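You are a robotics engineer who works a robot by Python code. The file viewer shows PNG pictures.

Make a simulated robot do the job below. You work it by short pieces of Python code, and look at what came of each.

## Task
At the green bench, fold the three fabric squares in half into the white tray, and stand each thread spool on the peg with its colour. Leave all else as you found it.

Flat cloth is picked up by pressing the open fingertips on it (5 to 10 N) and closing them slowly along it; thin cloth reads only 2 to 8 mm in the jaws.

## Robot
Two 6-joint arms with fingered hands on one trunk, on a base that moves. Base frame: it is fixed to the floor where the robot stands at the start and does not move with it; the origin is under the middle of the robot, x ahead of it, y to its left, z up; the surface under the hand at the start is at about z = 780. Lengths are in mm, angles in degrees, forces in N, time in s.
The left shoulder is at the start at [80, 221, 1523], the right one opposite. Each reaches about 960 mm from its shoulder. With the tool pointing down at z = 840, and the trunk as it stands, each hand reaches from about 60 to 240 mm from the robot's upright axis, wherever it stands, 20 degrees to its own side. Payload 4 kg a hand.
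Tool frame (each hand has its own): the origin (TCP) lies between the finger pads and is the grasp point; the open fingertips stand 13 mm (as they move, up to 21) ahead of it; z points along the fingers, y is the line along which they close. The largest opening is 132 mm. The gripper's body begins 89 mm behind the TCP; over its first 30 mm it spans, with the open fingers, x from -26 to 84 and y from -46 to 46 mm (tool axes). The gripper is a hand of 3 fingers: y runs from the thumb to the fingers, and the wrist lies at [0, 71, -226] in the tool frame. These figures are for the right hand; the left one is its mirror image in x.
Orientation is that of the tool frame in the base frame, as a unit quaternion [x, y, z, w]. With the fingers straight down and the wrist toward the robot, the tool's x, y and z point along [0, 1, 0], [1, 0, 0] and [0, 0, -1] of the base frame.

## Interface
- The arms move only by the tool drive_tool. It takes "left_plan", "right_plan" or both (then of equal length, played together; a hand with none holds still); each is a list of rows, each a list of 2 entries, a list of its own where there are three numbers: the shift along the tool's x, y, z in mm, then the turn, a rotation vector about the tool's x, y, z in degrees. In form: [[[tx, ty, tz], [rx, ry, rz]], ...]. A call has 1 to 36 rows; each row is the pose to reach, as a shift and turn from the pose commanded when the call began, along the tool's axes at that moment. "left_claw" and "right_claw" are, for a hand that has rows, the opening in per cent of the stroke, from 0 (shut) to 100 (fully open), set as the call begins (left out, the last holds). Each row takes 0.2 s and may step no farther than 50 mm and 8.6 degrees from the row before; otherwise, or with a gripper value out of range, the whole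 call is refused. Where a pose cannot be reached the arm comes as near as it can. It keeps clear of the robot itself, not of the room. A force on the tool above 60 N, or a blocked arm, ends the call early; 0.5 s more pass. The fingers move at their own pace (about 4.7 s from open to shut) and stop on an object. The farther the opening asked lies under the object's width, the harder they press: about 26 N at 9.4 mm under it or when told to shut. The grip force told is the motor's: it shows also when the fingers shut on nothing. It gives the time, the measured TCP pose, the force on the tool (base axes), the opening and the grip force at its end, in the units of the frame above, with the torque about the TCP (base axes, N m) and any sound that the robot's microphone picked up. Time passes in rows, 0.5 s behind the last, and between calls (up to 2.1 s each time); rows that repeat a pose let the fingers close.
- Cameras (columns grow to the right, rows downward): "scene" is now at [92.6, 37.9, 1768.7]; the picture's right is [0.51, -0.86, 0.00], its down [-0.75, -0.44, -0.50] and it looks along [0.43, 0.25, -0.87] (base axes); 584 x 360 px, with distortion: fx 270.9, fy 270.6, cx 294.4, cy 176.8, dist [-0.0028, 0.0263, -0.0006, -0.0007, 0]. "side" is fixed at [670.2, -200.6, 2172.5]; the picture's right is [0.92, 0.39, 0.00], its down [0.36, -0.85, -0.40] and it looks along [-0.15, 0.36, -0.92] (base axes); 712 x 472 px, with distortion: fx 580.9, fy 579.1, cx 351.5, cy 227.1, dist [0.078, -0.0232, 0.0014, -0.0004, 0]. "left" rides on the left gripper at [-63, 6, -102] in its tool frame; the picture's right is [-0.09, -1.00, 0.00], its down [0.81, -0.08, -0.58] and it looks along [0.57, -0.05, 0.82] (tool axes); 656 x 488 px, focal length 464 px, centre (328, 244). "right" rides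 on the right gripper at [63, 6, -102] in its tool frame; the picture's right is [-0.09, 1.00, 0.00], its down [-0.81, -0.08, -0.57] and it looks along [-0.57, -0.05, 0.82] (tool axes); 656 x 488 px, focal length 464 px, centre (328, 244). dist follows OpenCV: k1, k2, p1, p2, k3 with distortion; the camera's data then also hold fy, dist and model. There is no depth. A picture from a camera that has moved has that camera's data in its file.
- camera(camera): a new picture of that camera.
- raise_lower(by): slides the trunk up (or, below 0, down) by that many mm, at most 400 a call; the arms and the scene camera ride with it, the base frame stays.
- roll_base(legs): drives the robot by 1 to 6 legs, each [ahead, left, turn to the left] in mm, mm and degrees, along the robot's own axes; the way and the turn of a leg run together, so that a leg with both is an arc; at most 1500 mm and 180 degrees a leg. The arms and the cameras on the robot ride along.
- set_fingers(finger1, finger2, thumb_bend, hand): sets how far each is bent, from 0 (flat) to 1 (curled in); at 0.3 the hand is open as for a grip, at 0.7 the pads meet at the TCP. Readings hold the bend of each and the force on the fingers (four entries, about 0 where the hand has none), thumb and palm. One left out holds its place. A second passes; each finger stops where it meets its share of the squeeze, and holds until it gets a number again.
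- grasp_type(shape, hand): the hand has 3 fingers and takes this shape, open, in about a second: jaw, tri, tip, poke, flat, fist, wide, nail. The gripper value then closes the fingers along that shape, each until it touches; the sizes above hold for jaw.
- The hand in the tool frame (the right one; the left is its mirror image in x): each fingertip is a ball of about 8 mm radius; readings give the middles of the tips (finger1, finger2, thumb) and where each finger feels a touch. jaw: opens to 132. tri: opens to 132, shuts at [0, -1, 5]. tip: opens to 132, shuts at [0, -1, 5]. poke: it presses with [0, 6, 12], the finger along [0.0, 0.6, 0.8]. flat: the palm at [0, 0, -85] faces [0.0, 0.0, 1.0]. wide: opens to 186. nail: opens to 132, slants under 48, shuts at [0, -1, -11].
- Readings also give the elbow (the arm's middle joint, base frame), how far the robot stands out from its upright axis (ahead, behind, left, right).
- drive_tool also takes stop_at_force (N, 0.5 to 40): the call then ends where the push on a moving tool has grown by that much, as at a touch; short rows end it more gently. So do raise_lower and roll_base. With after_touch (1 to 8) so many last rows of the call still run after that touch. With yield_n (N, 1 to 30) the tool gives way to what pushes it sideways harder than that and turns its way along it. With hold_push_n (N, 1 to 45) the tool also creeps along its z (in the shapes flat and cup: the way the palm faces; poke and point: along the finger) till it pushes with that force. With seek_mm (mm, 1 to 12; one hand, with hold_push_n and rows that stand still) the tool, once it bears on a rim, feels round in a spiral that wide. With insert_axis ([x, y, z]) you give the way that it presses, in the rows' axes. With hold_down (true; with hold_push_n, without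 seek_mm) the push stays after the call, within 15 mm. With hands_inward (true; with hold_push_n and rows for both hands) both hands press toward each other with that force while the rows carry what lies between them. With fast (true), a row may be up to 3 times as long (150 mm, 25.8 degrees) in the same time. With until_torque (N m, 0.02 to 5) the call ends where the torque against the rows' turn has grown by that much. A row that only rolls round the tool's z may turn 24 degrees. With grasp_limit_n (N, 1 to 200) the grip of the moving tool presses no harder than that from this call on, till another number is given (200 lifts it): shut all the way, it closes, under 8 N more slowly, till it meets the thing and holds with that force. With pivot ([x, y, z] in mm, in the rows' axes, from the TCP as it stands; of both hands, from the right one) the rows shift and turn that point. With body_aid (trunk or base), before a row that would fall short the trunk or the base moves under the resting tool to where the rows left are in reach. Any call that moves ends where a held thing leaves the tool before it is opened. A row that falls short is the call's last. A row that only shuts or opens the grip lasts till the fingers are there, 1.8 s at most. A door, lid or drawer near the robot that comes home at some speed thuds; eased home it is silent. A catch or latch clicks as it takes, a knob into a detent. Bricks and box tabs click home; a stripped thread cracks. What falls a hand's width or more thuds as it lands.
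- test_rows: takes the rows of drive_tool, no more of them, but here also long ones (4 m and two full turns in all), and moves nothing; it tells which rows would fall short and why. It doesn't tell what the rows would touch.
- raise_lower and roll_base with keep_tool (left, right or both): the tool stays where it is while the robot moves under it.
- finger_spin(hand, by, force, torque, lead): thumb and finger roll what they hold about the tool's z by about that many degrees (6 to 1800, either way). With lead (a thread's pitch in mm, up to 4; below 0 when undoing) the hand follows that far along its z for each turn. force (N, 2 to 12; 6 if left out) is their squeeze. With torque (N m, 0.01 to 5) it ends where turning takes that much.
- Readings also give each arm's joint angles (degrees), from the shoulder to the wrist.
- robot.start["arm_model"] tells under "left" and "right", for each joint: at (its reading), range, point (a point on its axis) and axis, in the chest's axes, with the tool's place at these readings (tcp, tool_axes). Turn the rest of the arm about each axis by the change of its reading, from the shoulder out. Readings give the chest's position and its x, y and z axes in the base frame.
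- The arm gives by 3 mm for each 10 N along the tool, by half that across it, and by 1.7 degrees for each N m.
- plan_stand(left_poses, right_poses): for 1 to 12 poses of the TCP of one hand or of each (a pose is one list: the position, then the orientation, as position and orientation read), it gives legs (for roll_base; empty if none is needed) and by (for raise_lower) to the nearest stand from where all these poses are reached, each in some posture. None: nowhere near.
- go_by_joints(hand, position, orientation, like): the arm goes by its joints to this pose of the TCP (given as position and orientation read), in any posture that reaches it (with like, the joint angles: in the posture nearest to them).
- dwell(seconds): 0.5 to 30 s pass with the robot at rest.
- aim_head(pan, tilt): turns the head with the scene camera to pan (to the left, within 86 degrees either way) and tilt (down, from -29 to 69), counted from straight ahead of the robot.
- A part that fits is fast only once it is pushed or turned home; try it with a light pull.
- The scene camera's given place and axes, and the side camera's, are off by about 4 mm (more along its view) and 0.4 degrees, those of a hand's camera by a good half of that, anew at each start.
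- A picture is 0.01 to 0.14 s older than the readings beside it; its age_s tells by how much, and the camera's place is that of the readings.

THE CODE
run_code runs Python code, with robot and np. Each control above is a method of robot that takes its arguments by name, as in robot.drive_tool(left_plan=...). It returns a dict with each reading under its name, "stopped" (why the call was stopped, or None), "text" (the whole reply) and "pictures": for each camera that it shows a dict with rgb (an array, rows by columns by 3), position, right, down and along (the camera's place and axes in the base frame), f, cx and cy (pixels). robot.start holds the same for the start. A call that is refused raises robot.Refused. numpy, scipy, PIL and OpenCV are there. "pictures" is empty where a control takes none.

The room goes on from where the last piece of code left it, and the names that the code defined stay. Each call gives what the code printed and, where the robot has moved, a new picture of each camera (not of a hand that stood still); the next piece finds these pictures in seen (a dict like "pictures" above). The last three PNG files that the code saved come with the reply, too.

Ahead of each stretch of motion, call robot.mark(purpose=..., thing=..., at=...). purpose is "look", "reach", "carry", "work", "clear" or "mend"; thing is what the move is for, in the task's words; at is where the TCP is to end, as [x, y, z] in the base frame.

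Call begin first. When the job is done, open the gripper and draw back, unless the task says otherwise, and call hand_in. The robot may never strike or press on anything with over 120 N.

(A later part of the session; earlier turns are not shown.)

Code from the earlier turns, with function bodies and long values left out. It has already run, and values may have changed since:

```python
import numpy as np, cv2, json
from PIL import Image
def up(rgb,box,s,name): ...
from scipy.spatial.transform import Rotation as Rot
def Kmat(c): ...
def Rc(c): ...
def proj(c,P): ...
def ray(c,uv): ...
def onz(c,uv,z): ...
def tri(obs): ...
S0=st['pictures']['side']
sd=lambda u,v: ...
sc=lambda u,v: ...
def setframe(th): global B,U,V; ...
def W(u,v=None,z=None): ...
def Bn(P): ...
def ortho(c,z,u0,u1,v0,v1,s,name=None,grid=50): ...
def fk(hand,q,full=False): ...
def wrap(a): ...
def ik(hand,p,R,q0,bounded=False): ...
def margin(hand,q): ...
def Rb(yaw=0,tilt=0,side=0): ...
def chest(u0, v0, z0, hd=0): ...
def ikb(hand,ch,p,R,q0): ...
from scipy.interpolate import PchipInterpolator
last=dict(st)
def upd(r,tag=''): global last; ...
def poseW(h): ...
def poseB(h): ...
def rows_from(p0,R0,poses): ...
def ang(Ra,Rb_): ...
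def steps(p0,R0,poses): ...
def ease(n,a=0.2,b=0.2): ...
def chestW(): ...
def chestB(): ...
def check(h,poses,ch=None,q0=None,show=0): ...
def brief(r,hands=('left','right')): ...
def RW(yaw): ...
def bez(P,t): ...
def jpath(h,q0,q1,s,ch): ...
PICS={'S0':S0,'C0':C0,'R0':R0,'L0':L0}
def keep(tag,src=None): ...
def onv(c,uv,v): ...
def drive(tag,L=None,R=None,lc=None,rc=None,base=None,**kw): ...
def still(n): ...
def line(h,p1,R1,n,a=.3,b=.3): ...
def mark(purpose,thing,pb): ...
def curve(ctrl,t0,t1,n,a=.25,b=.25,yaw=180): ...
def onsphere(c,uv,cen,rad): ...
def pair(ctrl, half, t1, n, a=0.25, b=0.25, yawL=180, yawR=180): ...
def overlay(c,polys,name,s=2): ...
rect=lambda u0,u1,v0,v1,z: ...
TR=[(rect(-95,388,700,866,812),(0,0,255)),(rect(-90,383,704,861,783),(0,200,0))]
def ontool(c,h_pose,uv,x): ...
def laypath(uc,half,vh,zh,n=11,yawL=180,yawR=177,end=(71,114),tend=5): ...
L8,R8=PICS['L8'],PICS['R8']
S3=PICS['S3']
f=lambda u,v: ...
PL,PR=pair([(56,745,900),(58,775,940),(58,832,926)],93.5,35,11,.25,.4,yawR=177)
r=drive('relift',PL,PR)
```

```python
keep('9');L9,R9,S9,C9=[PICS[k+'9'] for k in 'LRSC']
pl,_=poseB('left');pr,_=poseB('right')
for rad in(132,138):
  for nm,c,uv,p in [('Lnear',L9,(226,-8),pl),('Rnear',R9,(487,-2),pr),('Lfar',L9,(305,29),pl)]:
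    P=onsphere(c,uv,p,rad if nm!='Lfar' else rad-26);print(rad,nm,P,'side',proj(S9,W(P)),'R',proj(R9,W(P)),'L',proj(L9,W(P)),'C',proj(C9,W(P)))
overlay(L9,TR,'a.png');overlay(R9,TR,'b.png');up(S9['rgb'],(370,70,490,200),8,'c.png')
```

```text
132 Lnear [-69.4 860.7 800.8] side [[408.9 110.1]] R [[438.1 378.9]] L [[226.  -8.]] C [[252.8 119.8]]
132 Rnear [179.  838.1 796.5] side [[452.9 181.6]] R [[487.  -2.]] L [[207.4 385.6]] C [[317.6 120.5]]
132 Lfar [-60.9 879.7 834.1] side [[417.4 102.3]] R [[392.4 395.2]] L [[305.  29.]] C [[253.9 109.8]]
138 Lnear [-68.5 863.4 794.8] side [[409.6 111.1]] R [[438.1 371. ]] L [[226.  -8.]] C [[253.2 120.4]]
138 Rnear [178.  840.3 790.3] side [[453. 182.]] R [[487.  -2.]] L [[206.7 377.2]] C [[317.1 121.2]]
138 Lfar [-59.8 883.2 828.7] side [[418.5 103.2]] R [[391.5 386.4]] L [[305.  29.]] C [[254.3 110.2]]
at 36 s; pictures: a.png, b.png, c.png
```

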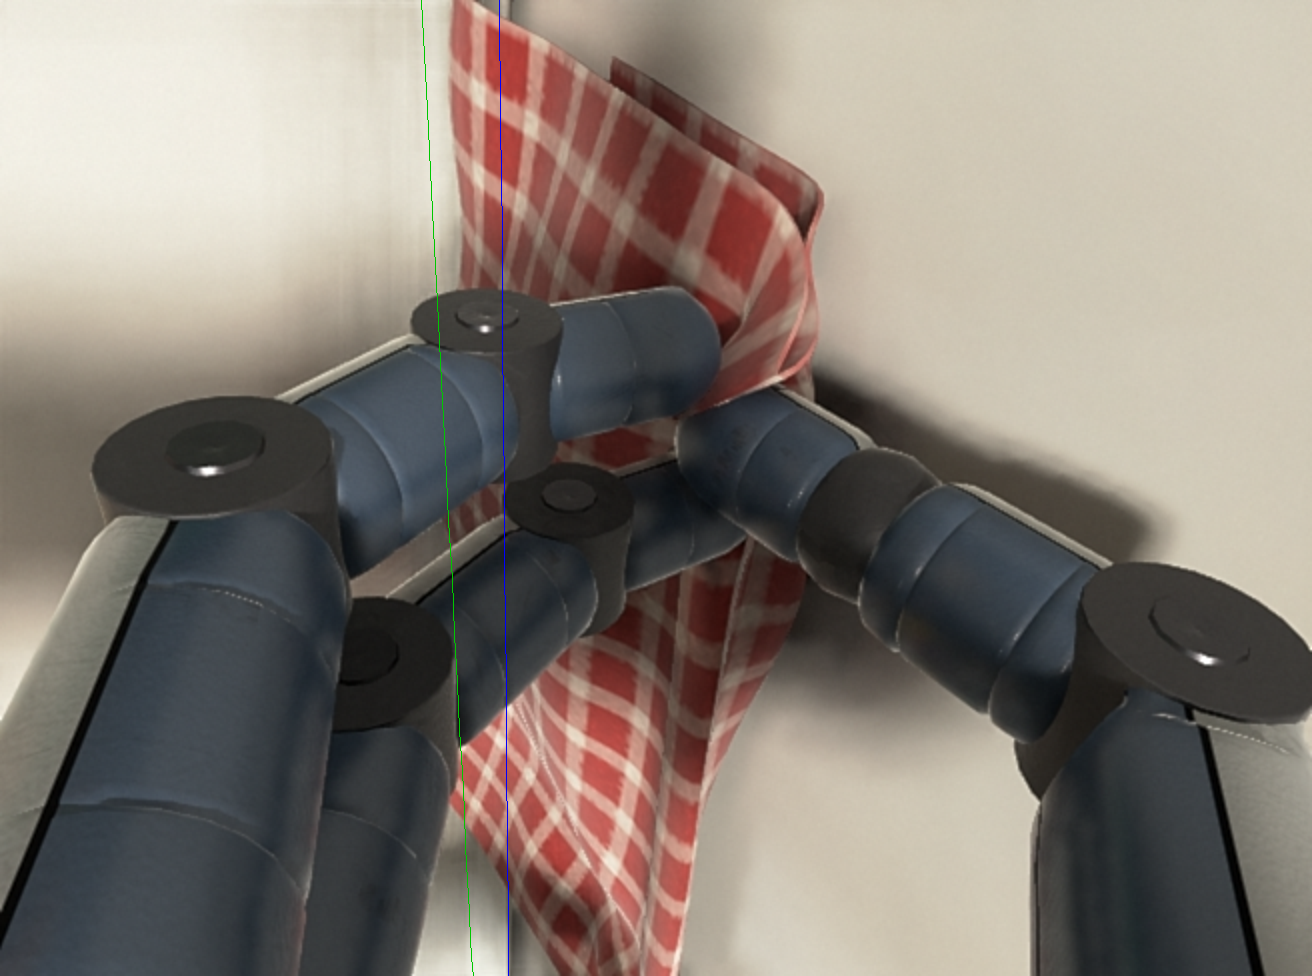

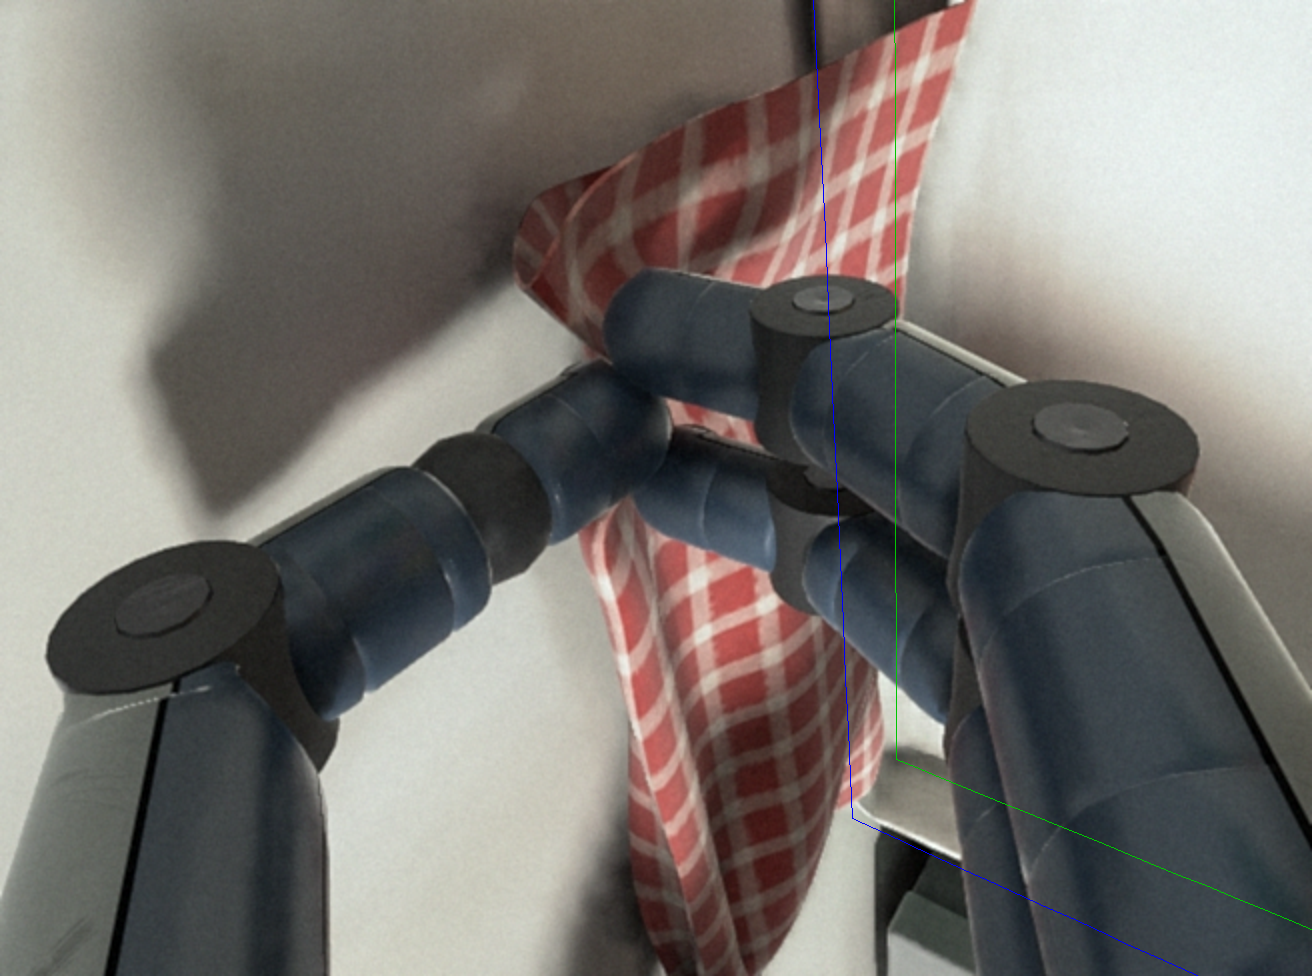

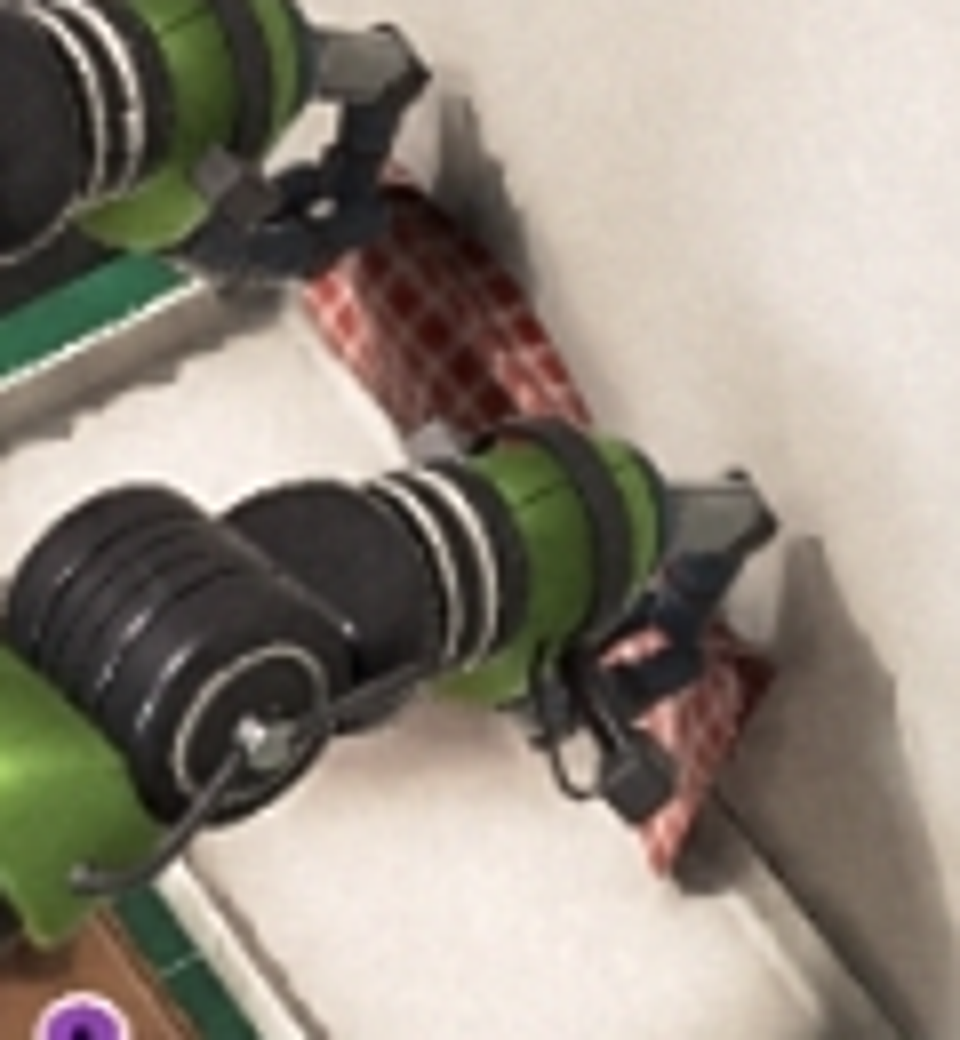

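```python
def laypath(uc,half,vh,zh,prof,tilts,n=12,yawL=180,yawR=177):
    out=[]
    for h,sg,yw in(('left',-1,yawL),('right',1,yawR)):
        p0,R0=poseB(h);th0=np.degrees(np.arctan2(vh-p0[1],p0[2]-zh));r0=np.hypot(vh-p0[1],p0[2]-zh)
        t0=np.degrees(np.arctan2(R0[1,2],-R0[2,2]))
        ths=[th0]+[a for a,b in prof]
        rr=PchipInterpolator(ths,[r0]+[b for a,b in prof]);tt=PchipInterpolator(ths,[t0]+list(tilts))
        PP=[]
        for s in ease(n,.25,.3):
            th=min(th0+(ths[-1]-th0)*s,ths[-1]);r_=float(rr(th))
            PP.append((np.array([p0[0]+(uc+sg*half-p0[0])*s,vh-r_*np.sin(np.radians(th)),zh+r_*np.cos(np.radians(th))]),Rb(yw,float(tt(th)))))
        out.append(PP)
    return out
PL,PR=laypath(58,93.5,850,785,[(16,133),(30,128),(45,128),(60,133),(71.5,141.5)],[25,16,14,17,20],n=13)
for p,R in PR: print(p,np.degrees(np.arctan2(R[1,2],-R[2,2])).round(1))
print(check('left',PL)[:2],check('right',PR)[:2])
mark('work','red checked fabric square',PR[-1][0])
r=drive('lay',PL,PR);brief(r)
```

```text
[152.4 828.  922.8] 32.6
[152.4 819.9 917. ] 28.1
[152.3 808.3 909.9] 22.9
[152.2 796.2 902.2] 18.3
[152.1 784.4 894.9] 15.8
[152.  773.  887.2] 14.7
[151.9 762.4 878.4] 14.0
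[151.8 752.5 868.8] 14.4
[151.7 742.1 859.1] 15.9
[151.6 732.3 848.6] 17.4
[151.6 724.2 839.7] 18.6
[151.5 718.7 833.4] 19.5
[151.5 715.8 829.9] 20.0
(np.float64(12.6), np.float64(0.0)) (np.float64(6.5), np.float64(0.0))
stopped: None t 39.1 base [10.3, -0.5, 53.3] chest z 1323.1
left [-36.1 716.5 829.2] z [ -0.  34. -94.] yaw 179.9 F [ 1.9  0.4 -0.6] w 7.5 grip 25.7 q [-19.1, 20.7, 0.0, 81.2, -24.0, -45.7, -152.8]
right [151.3 715.6 829.9] z [  0.  34. -94.] yaw 176.7 F [-2.7 -0.   0.2] w 6.9 grip 25.7 q [-10.7, 17.8, 0.0, 85.6, -15.5, -45.1, -161.4]
at 39 s; pictures: scene, right, left, side
```

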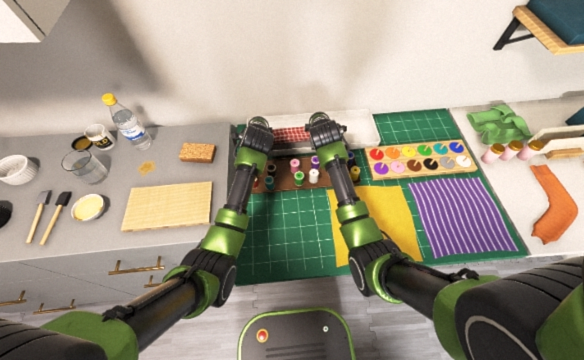

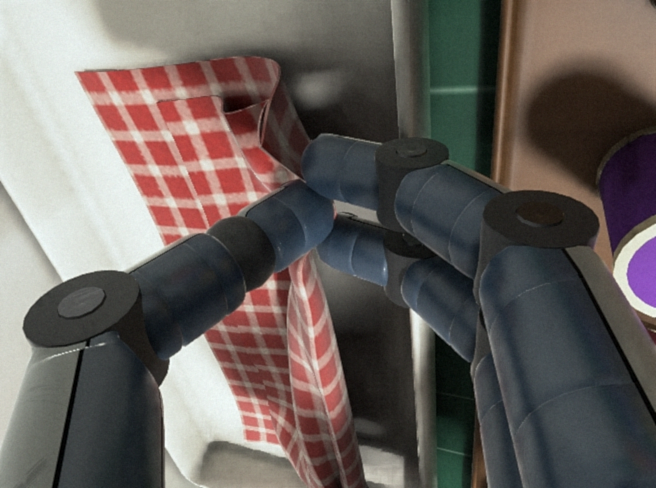

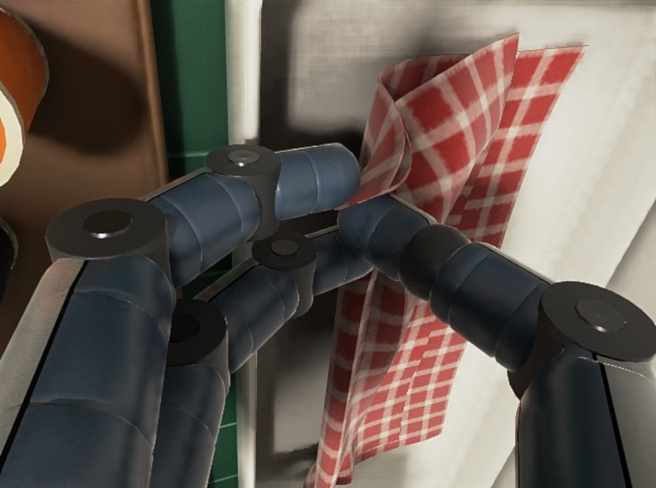

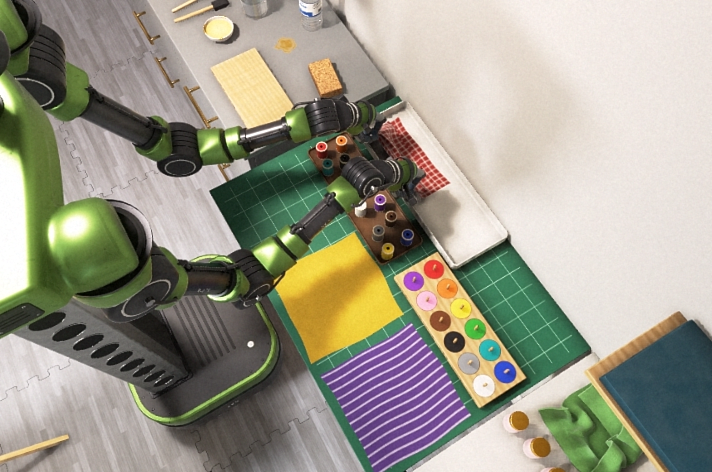

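```python
keep('10');La,Ra=PICS['L10'],PICS['R10']
def both(La,Ra,z,u0,u1,name):
    ortho(La,z,u0,u1,680,880,3,'t1.png',grid=25);ortho(Ra,z,u0,u1,680,880,3,'t2.png',grid=25)
    Image.fromarray(np.vstack([np.array(Image.open('t1.png')),np.array(Image.open('t2.png'))])).save(name)
both(La,Ra,786,-110,220,'a.png')
up(La['rgb'],(290,20,620,488),3,'b.png');up(Ra['rgb'],(40,30,420,488),3,'c.png')
```

```text
at 39 s; pictures: a.png, b.png, c.png
```

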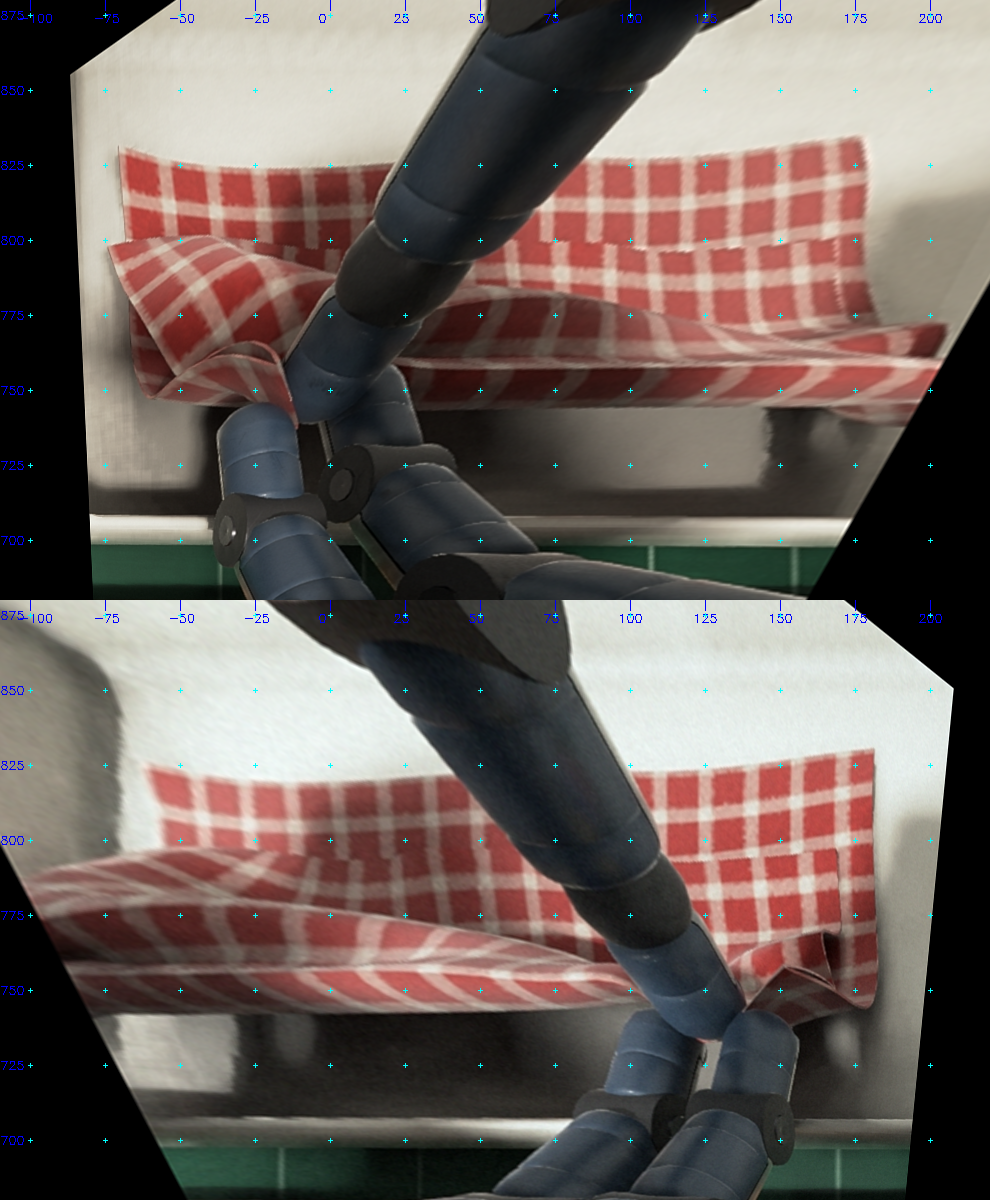

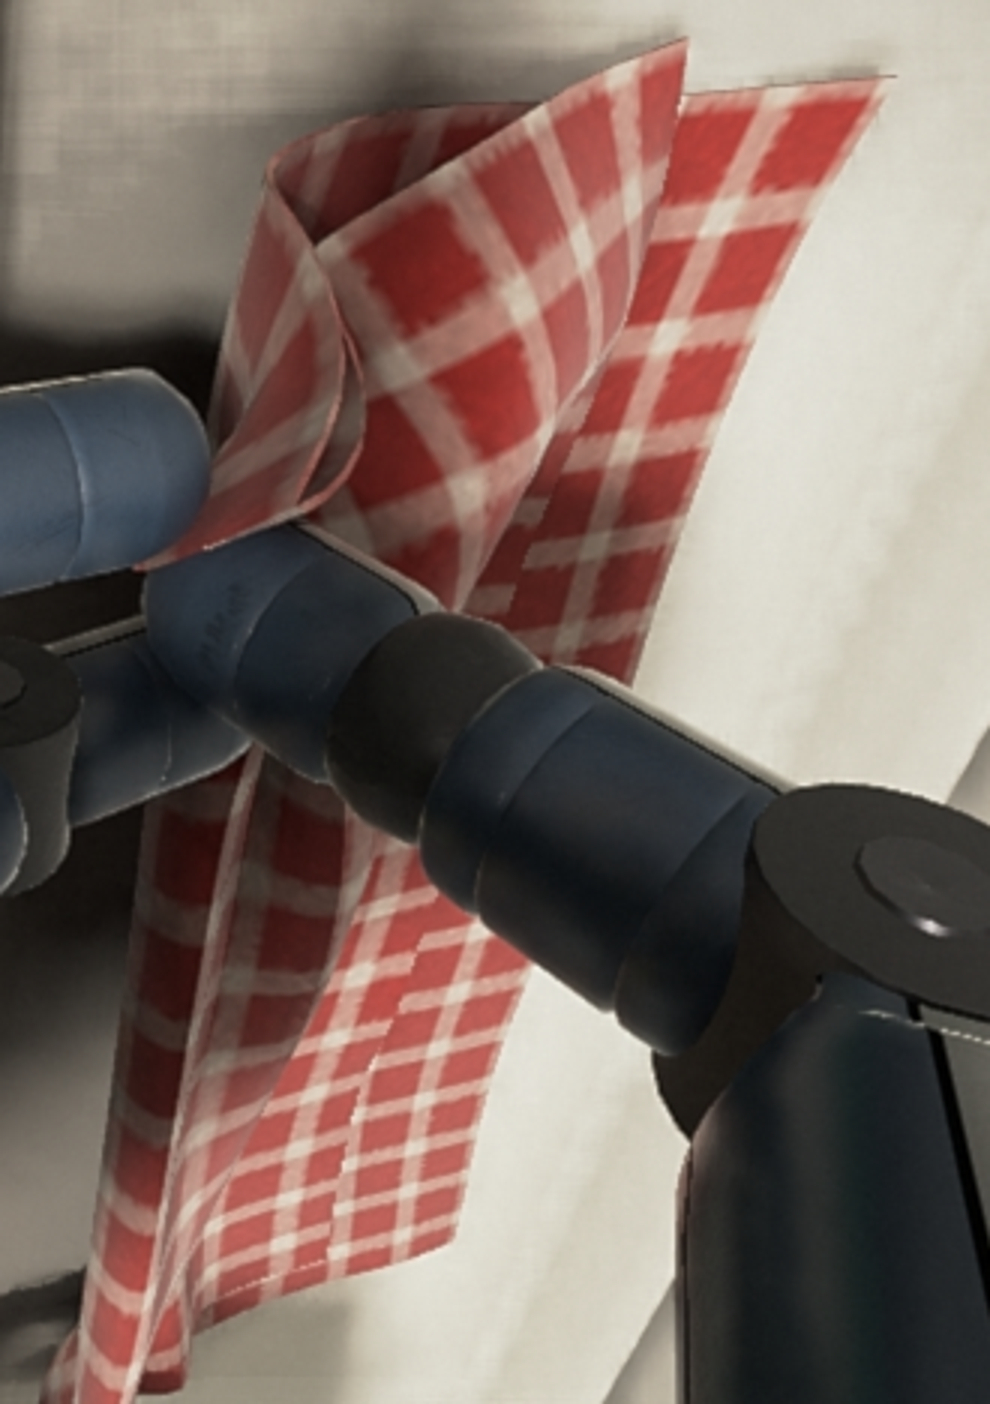

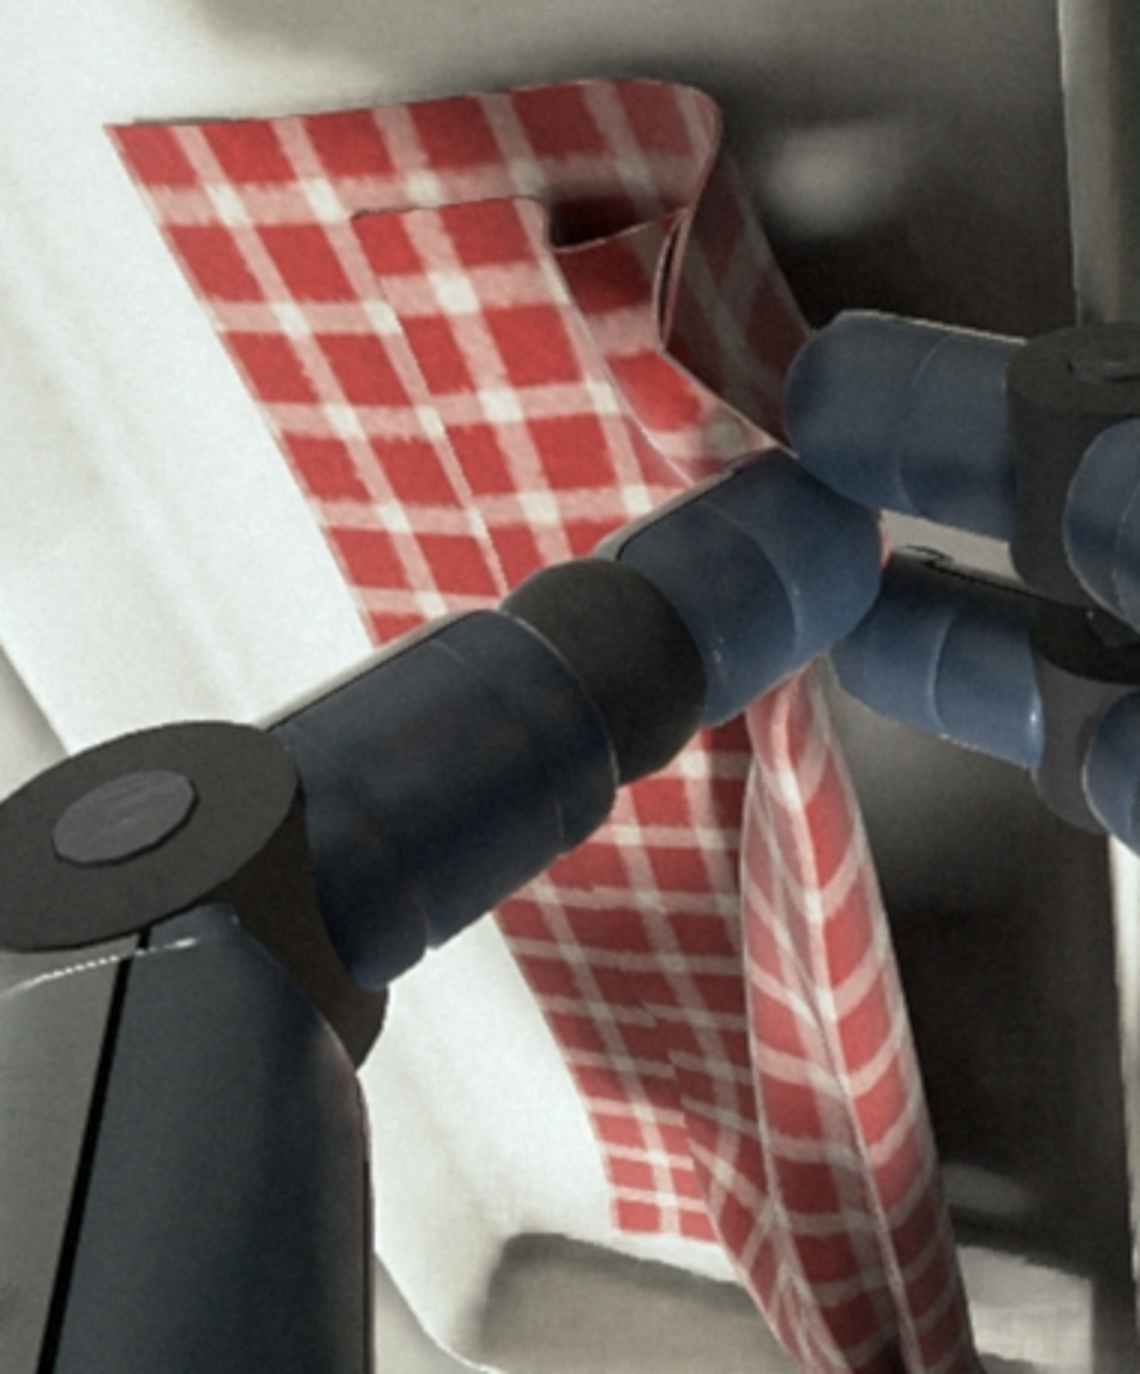

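```python
def release(dzs=(1.5,4,9,18,32,50,66,76),dvs=(0,0,0,0,0,-2,-6,-10),tend=10,tag='release',claw=40):
    PP={}
    for h in('left','right'):
        p0,R0=poseB(h);t0=np.degrees(np.arctan2(R0[1,2],-R0[2,2]));yw=180 if h=='left' else 177
        PP[h]=[(p0+[0,dv,dz],Rb(yw,t0+(tend-t0)*dz/dzs[-1])) for dz,dv in zip(dzs,dvs)]
    return PP
PP=release()
mark('clear','red checked fabric square',PP['right'][-1][0])
r=drive('release',PP['left'],PP['right'],40,40);brief(r)
```

```text
stopped: None t 41.1 base [10.3, -0.5, 53.3] chest z 1323.1
left [-35.9 706.2 905.6] z [ -0.  18. -98.] yaw -179.9 F [ 0.1  0.4 -0.5] w 53.4 grip 0.0 q [-18.3, 27.4, 0.0, 87.5, -15.8, -66.8, -161.4]
right [152.3 705.3 905.8] z [ -0.  17. -98.] yaw 176.7 F [ 0.  -0.2 -0.4] w 53.4 grip 0.0 q [-10.1, 24.9, 0.0, 91.6, -10.2, -67.4, -167.4]
at 41 s; pictures: scene, right, left, side
```

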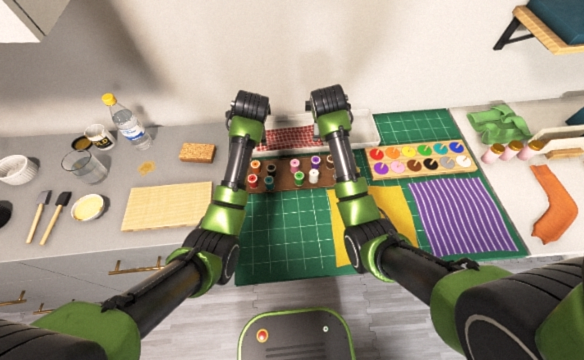

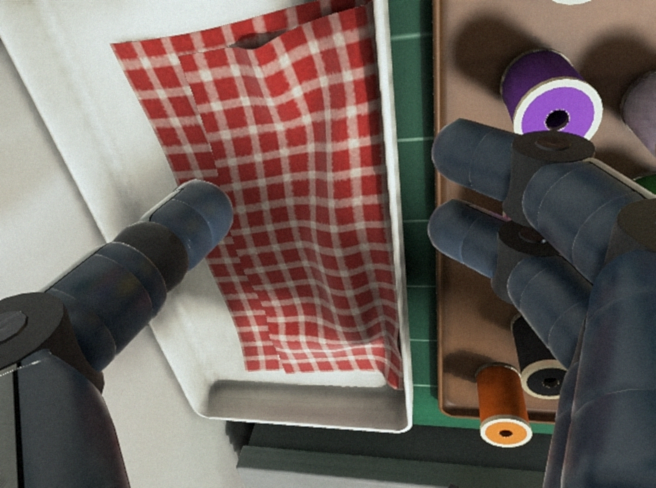

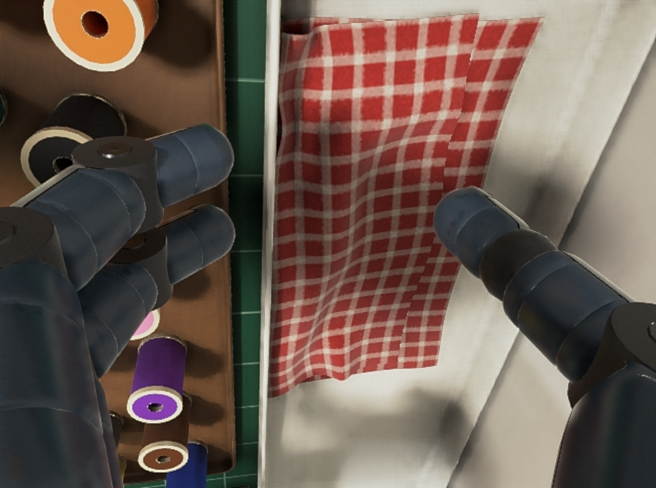

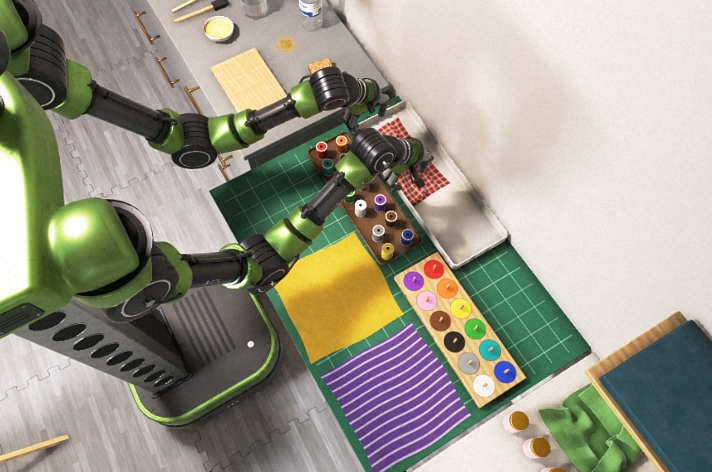

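```python
keep('11');La,Ra=PICS['L11'],PICS['R11']
both(La,Ra,786,-110,220,'a.png')
up(La['rgb'],(240,0,570,420),3,'b.png');up(Ra['rgb'],(90,0,430,440),3,'c.png')
```

```text
at 41 s; pictures: a.png, b.png, c.png
```

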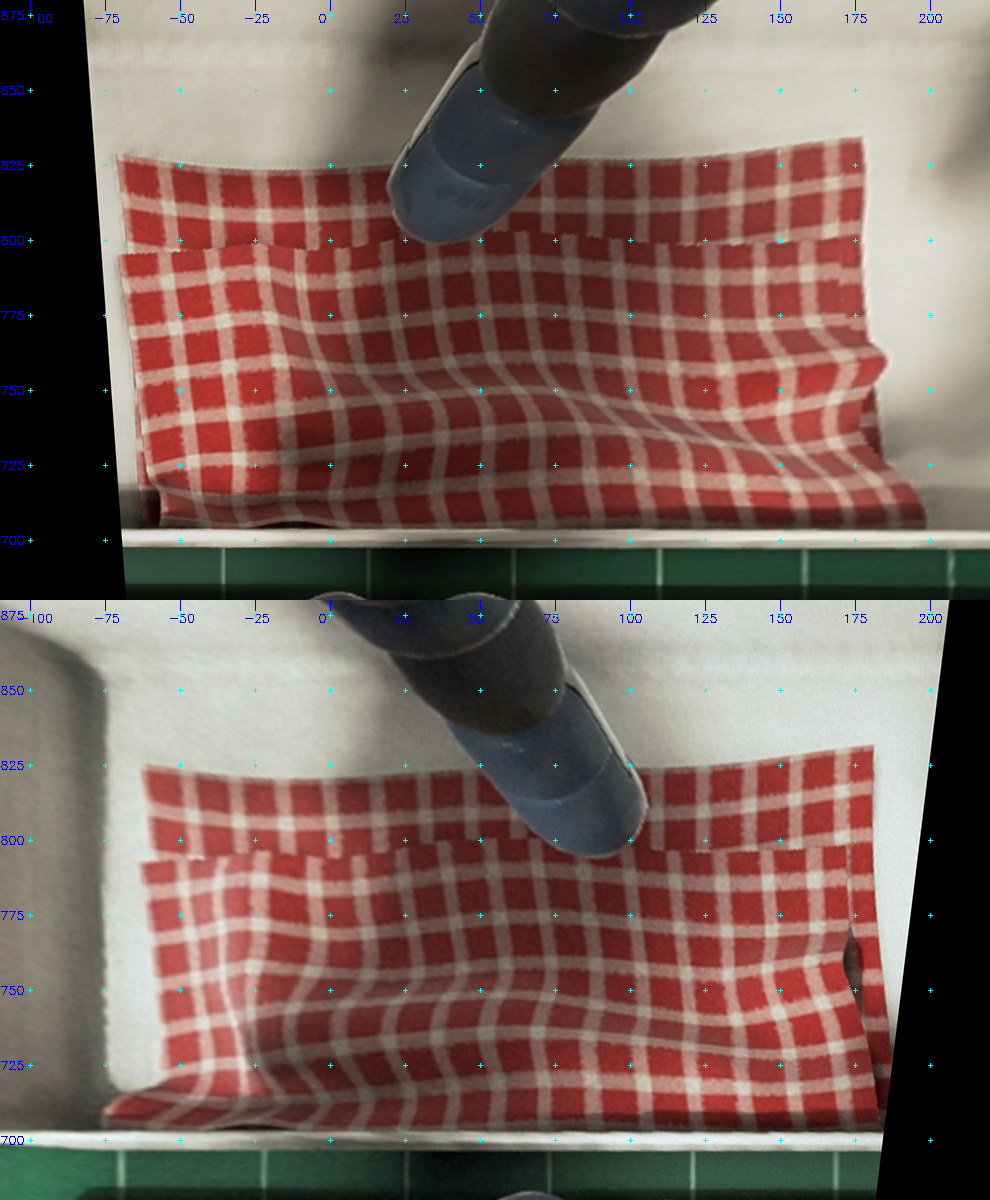

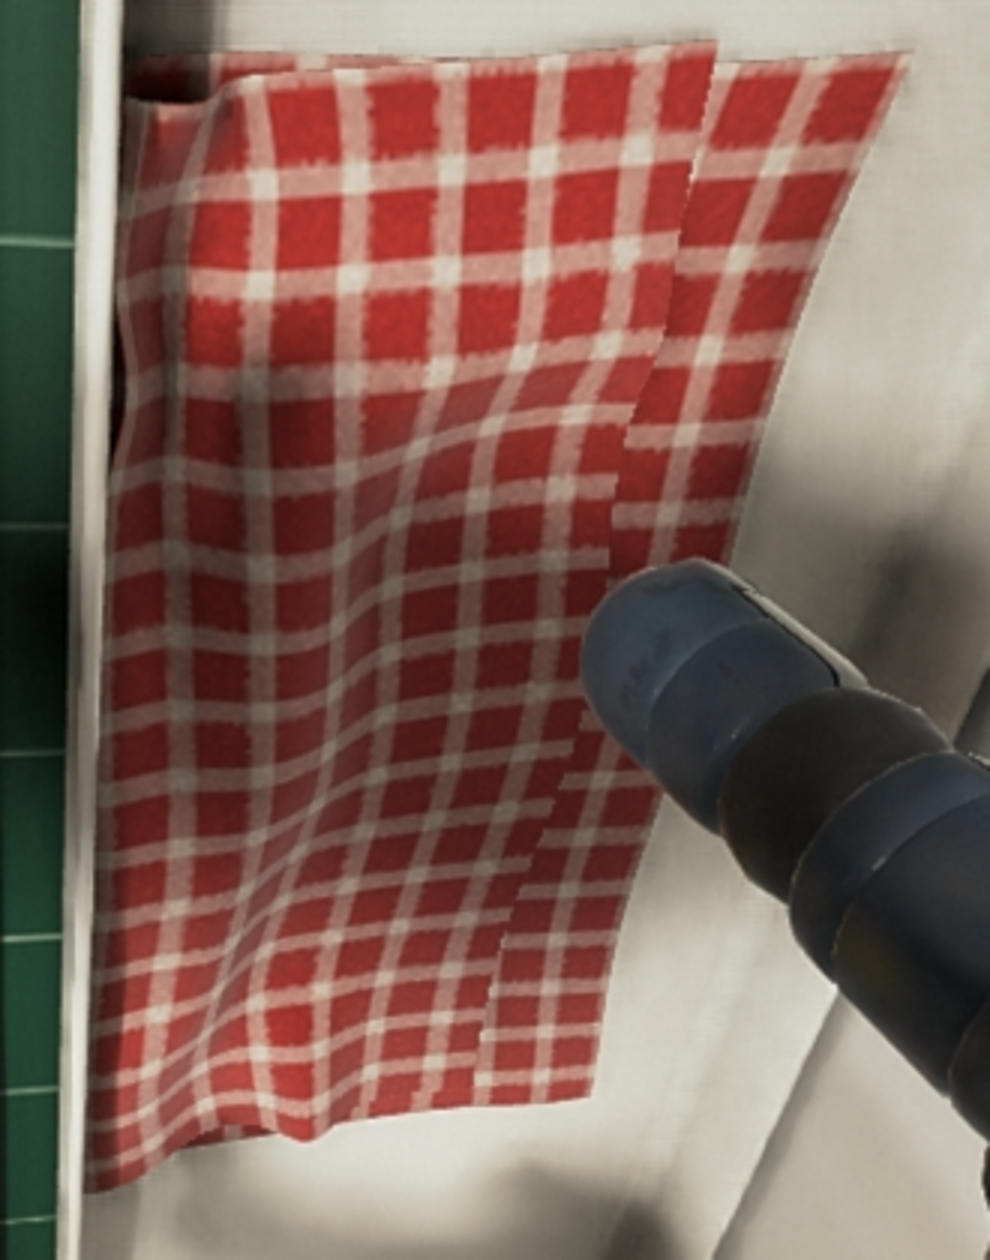

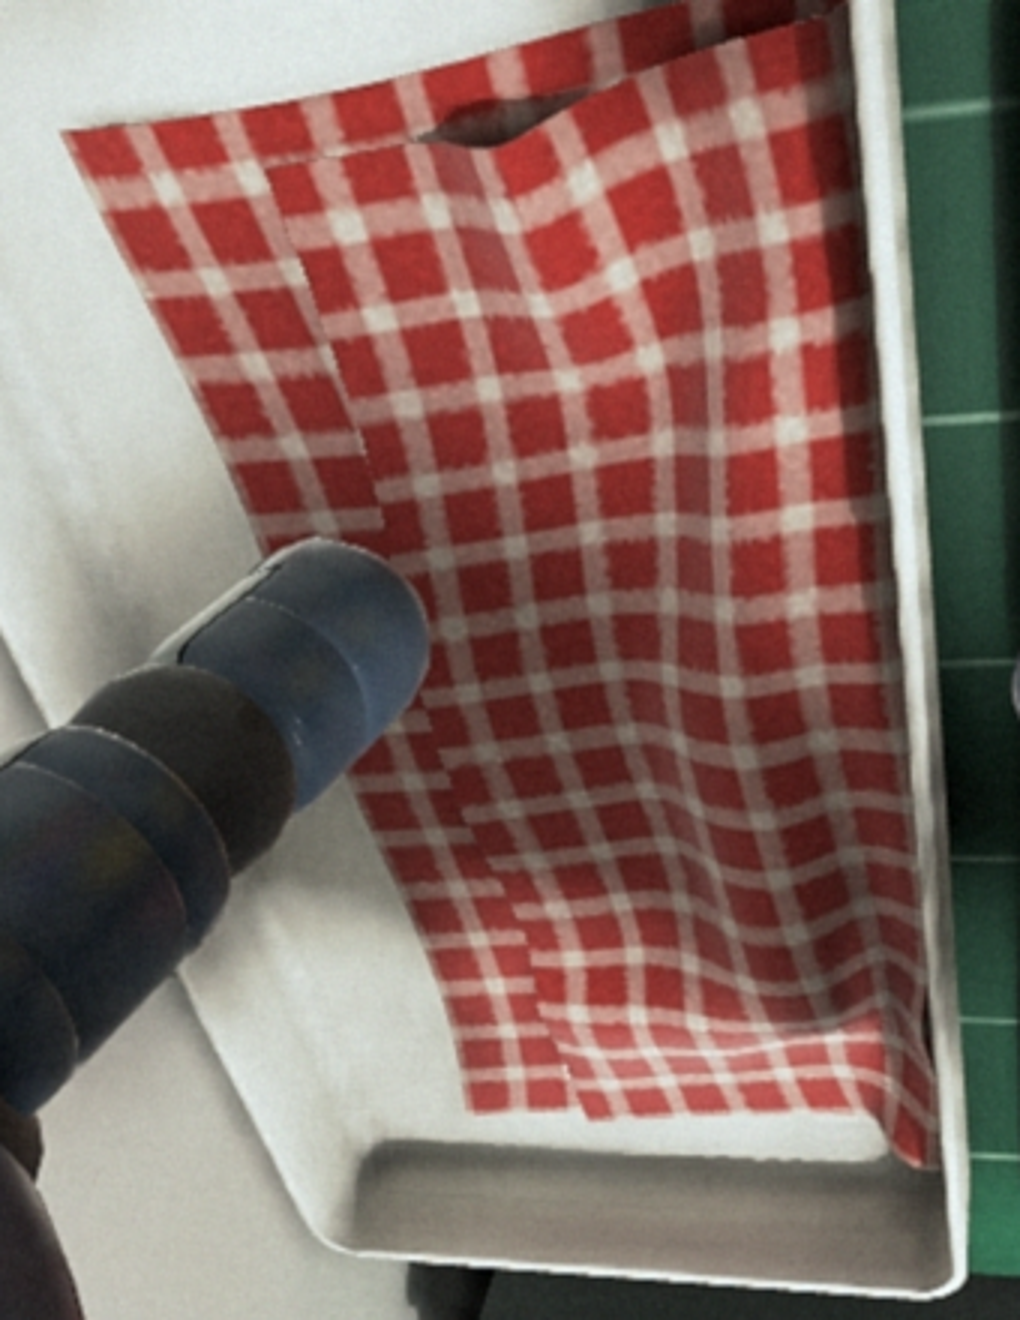

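```python
def baseB():
    x,y,hd=last['robot x, y, heading'];return Bn([x,y,0]),hd
def roll_to(u,v,hd1=53.9,tag='roll',**kw):
    x,y,hd=last['robot x, y, heading']
    d=Rot.from_euler('z',-hd,degrees=True).apply(W(u,v,0)-np.array([x,y,0]))
    return upd(robot.roll_base(legs=[[round(float(d[0]),1),round(float(d[1]),1),round(hd1-hd,2)]],**kw),tag)
b,_=baseB();print(b)
uc=b[0]+18
PL,PR=pair([(50,600,915),(uc,480,900),(uc,402,870)],95,0,10,.25,.3)
print(check('left',PL)[:2],check('right',PR)[:2])
mark('reach','yellow fabric square',(383,402,870))
r=drive('back',PL,PR);brief(r)
r=roll_to(270,5);brief(r)
```

```text
[8.6 5.7 0. ]
(np.float64(9.8), np.float64(0.0)) (np.float64(4.7), np.float64(0.0))
stopped: None t 43.6 base [10.3, -0.5, 53.3] chest z 1323.1
left [-68.  401.9 871.1] z [  -0.    0. -100.] yaw -179.9 F [ 0.5  0.3 -0.3] w 53.4 grip 0.0 q [-29.6, -10.6, 0.0, 132.7, -19.0, -86.2, -154.7]
right [122.4 402.  870.1] z [   0.    0. -100.] yaw -179.8 F [0.1 0.2 0. ] w 53.4 grip 0.1 q [-25.1, -12.3, 0.0, 133.9, -15.6, -84.2, -159.4]
stopped: None t 46.0 base [225.2, -157.1, 53.1] chest z 1323.1
left [194.7 402.2 870.8] z [  -0.   -0. -100.] yaw -179.9 F [ 0.5 -0.3 -0.3] w 53.4 grip 0.2 q [-29.6, -10.6, 0.0, 132.6, -18.9, -86.2, -154.8]
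right [385.  402.  869.7] z [   0.   -0. -100.] yaw -179.8 F [ 0.6 -0.1 -0.3] w 53.4 grip 0.1 q [-25.2, -12.1, 0.0, 133.8, -15.8, -84.5, -159.3]
at 46 s; pictures: scene, right, left, side
```

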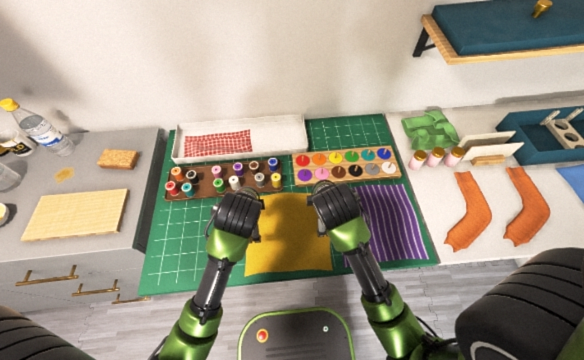

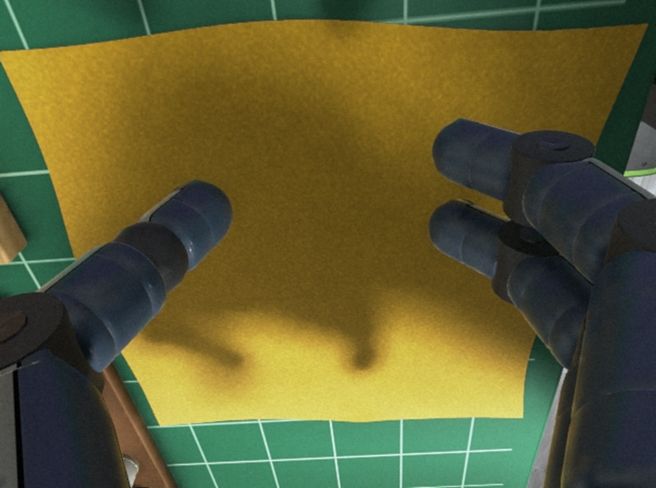

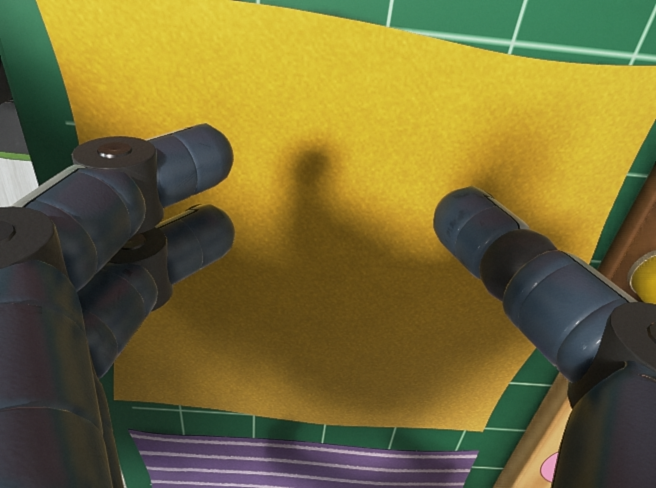

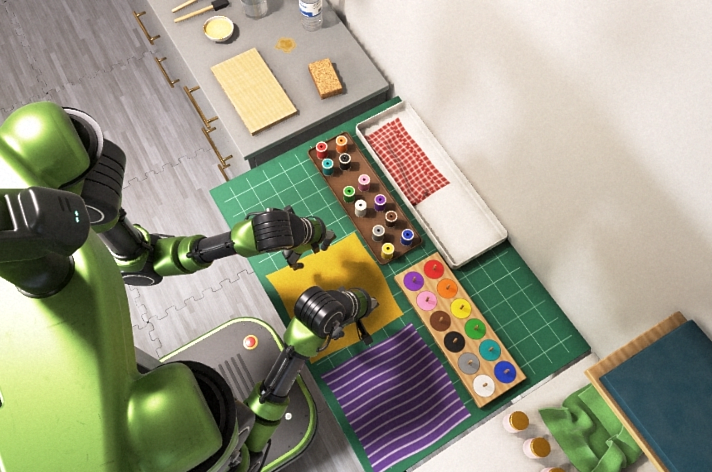

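```python
keep('12');La,Ra=PICS['L12'],PICS['R12']
ortho(La,781,135,445,260,560,2.4,'t1.png',grid=25);ortho(Ra,781,135,445,260,560,2.4,'t2.png',grid=25)
Image.fromarray(np.hstack([np.array(Image.open('t1.png')),np.array(Image.open('t2.png'))])).save('a.png')
ortho(PICS['S12'],785,-140,440,660,900,2.4,'b.png',grid=25)
print(Bn(onz(Ra,[(0,51),(647,24),(159,425),(523,418)],781)));print(Bn(onz(La,[(114,400),(484,431)],781)))
```

```text
[[417.7 527.4 781. ]
 [405.7 280.4 781. ]
 [174.6 537.6 781. ]
 [161.  289.5 781. ]]
[[404.4 279.7 781. ]
 [415.  533.4 781. ]]
at 46 s; pictures: t2.png, a.png, b.png
```

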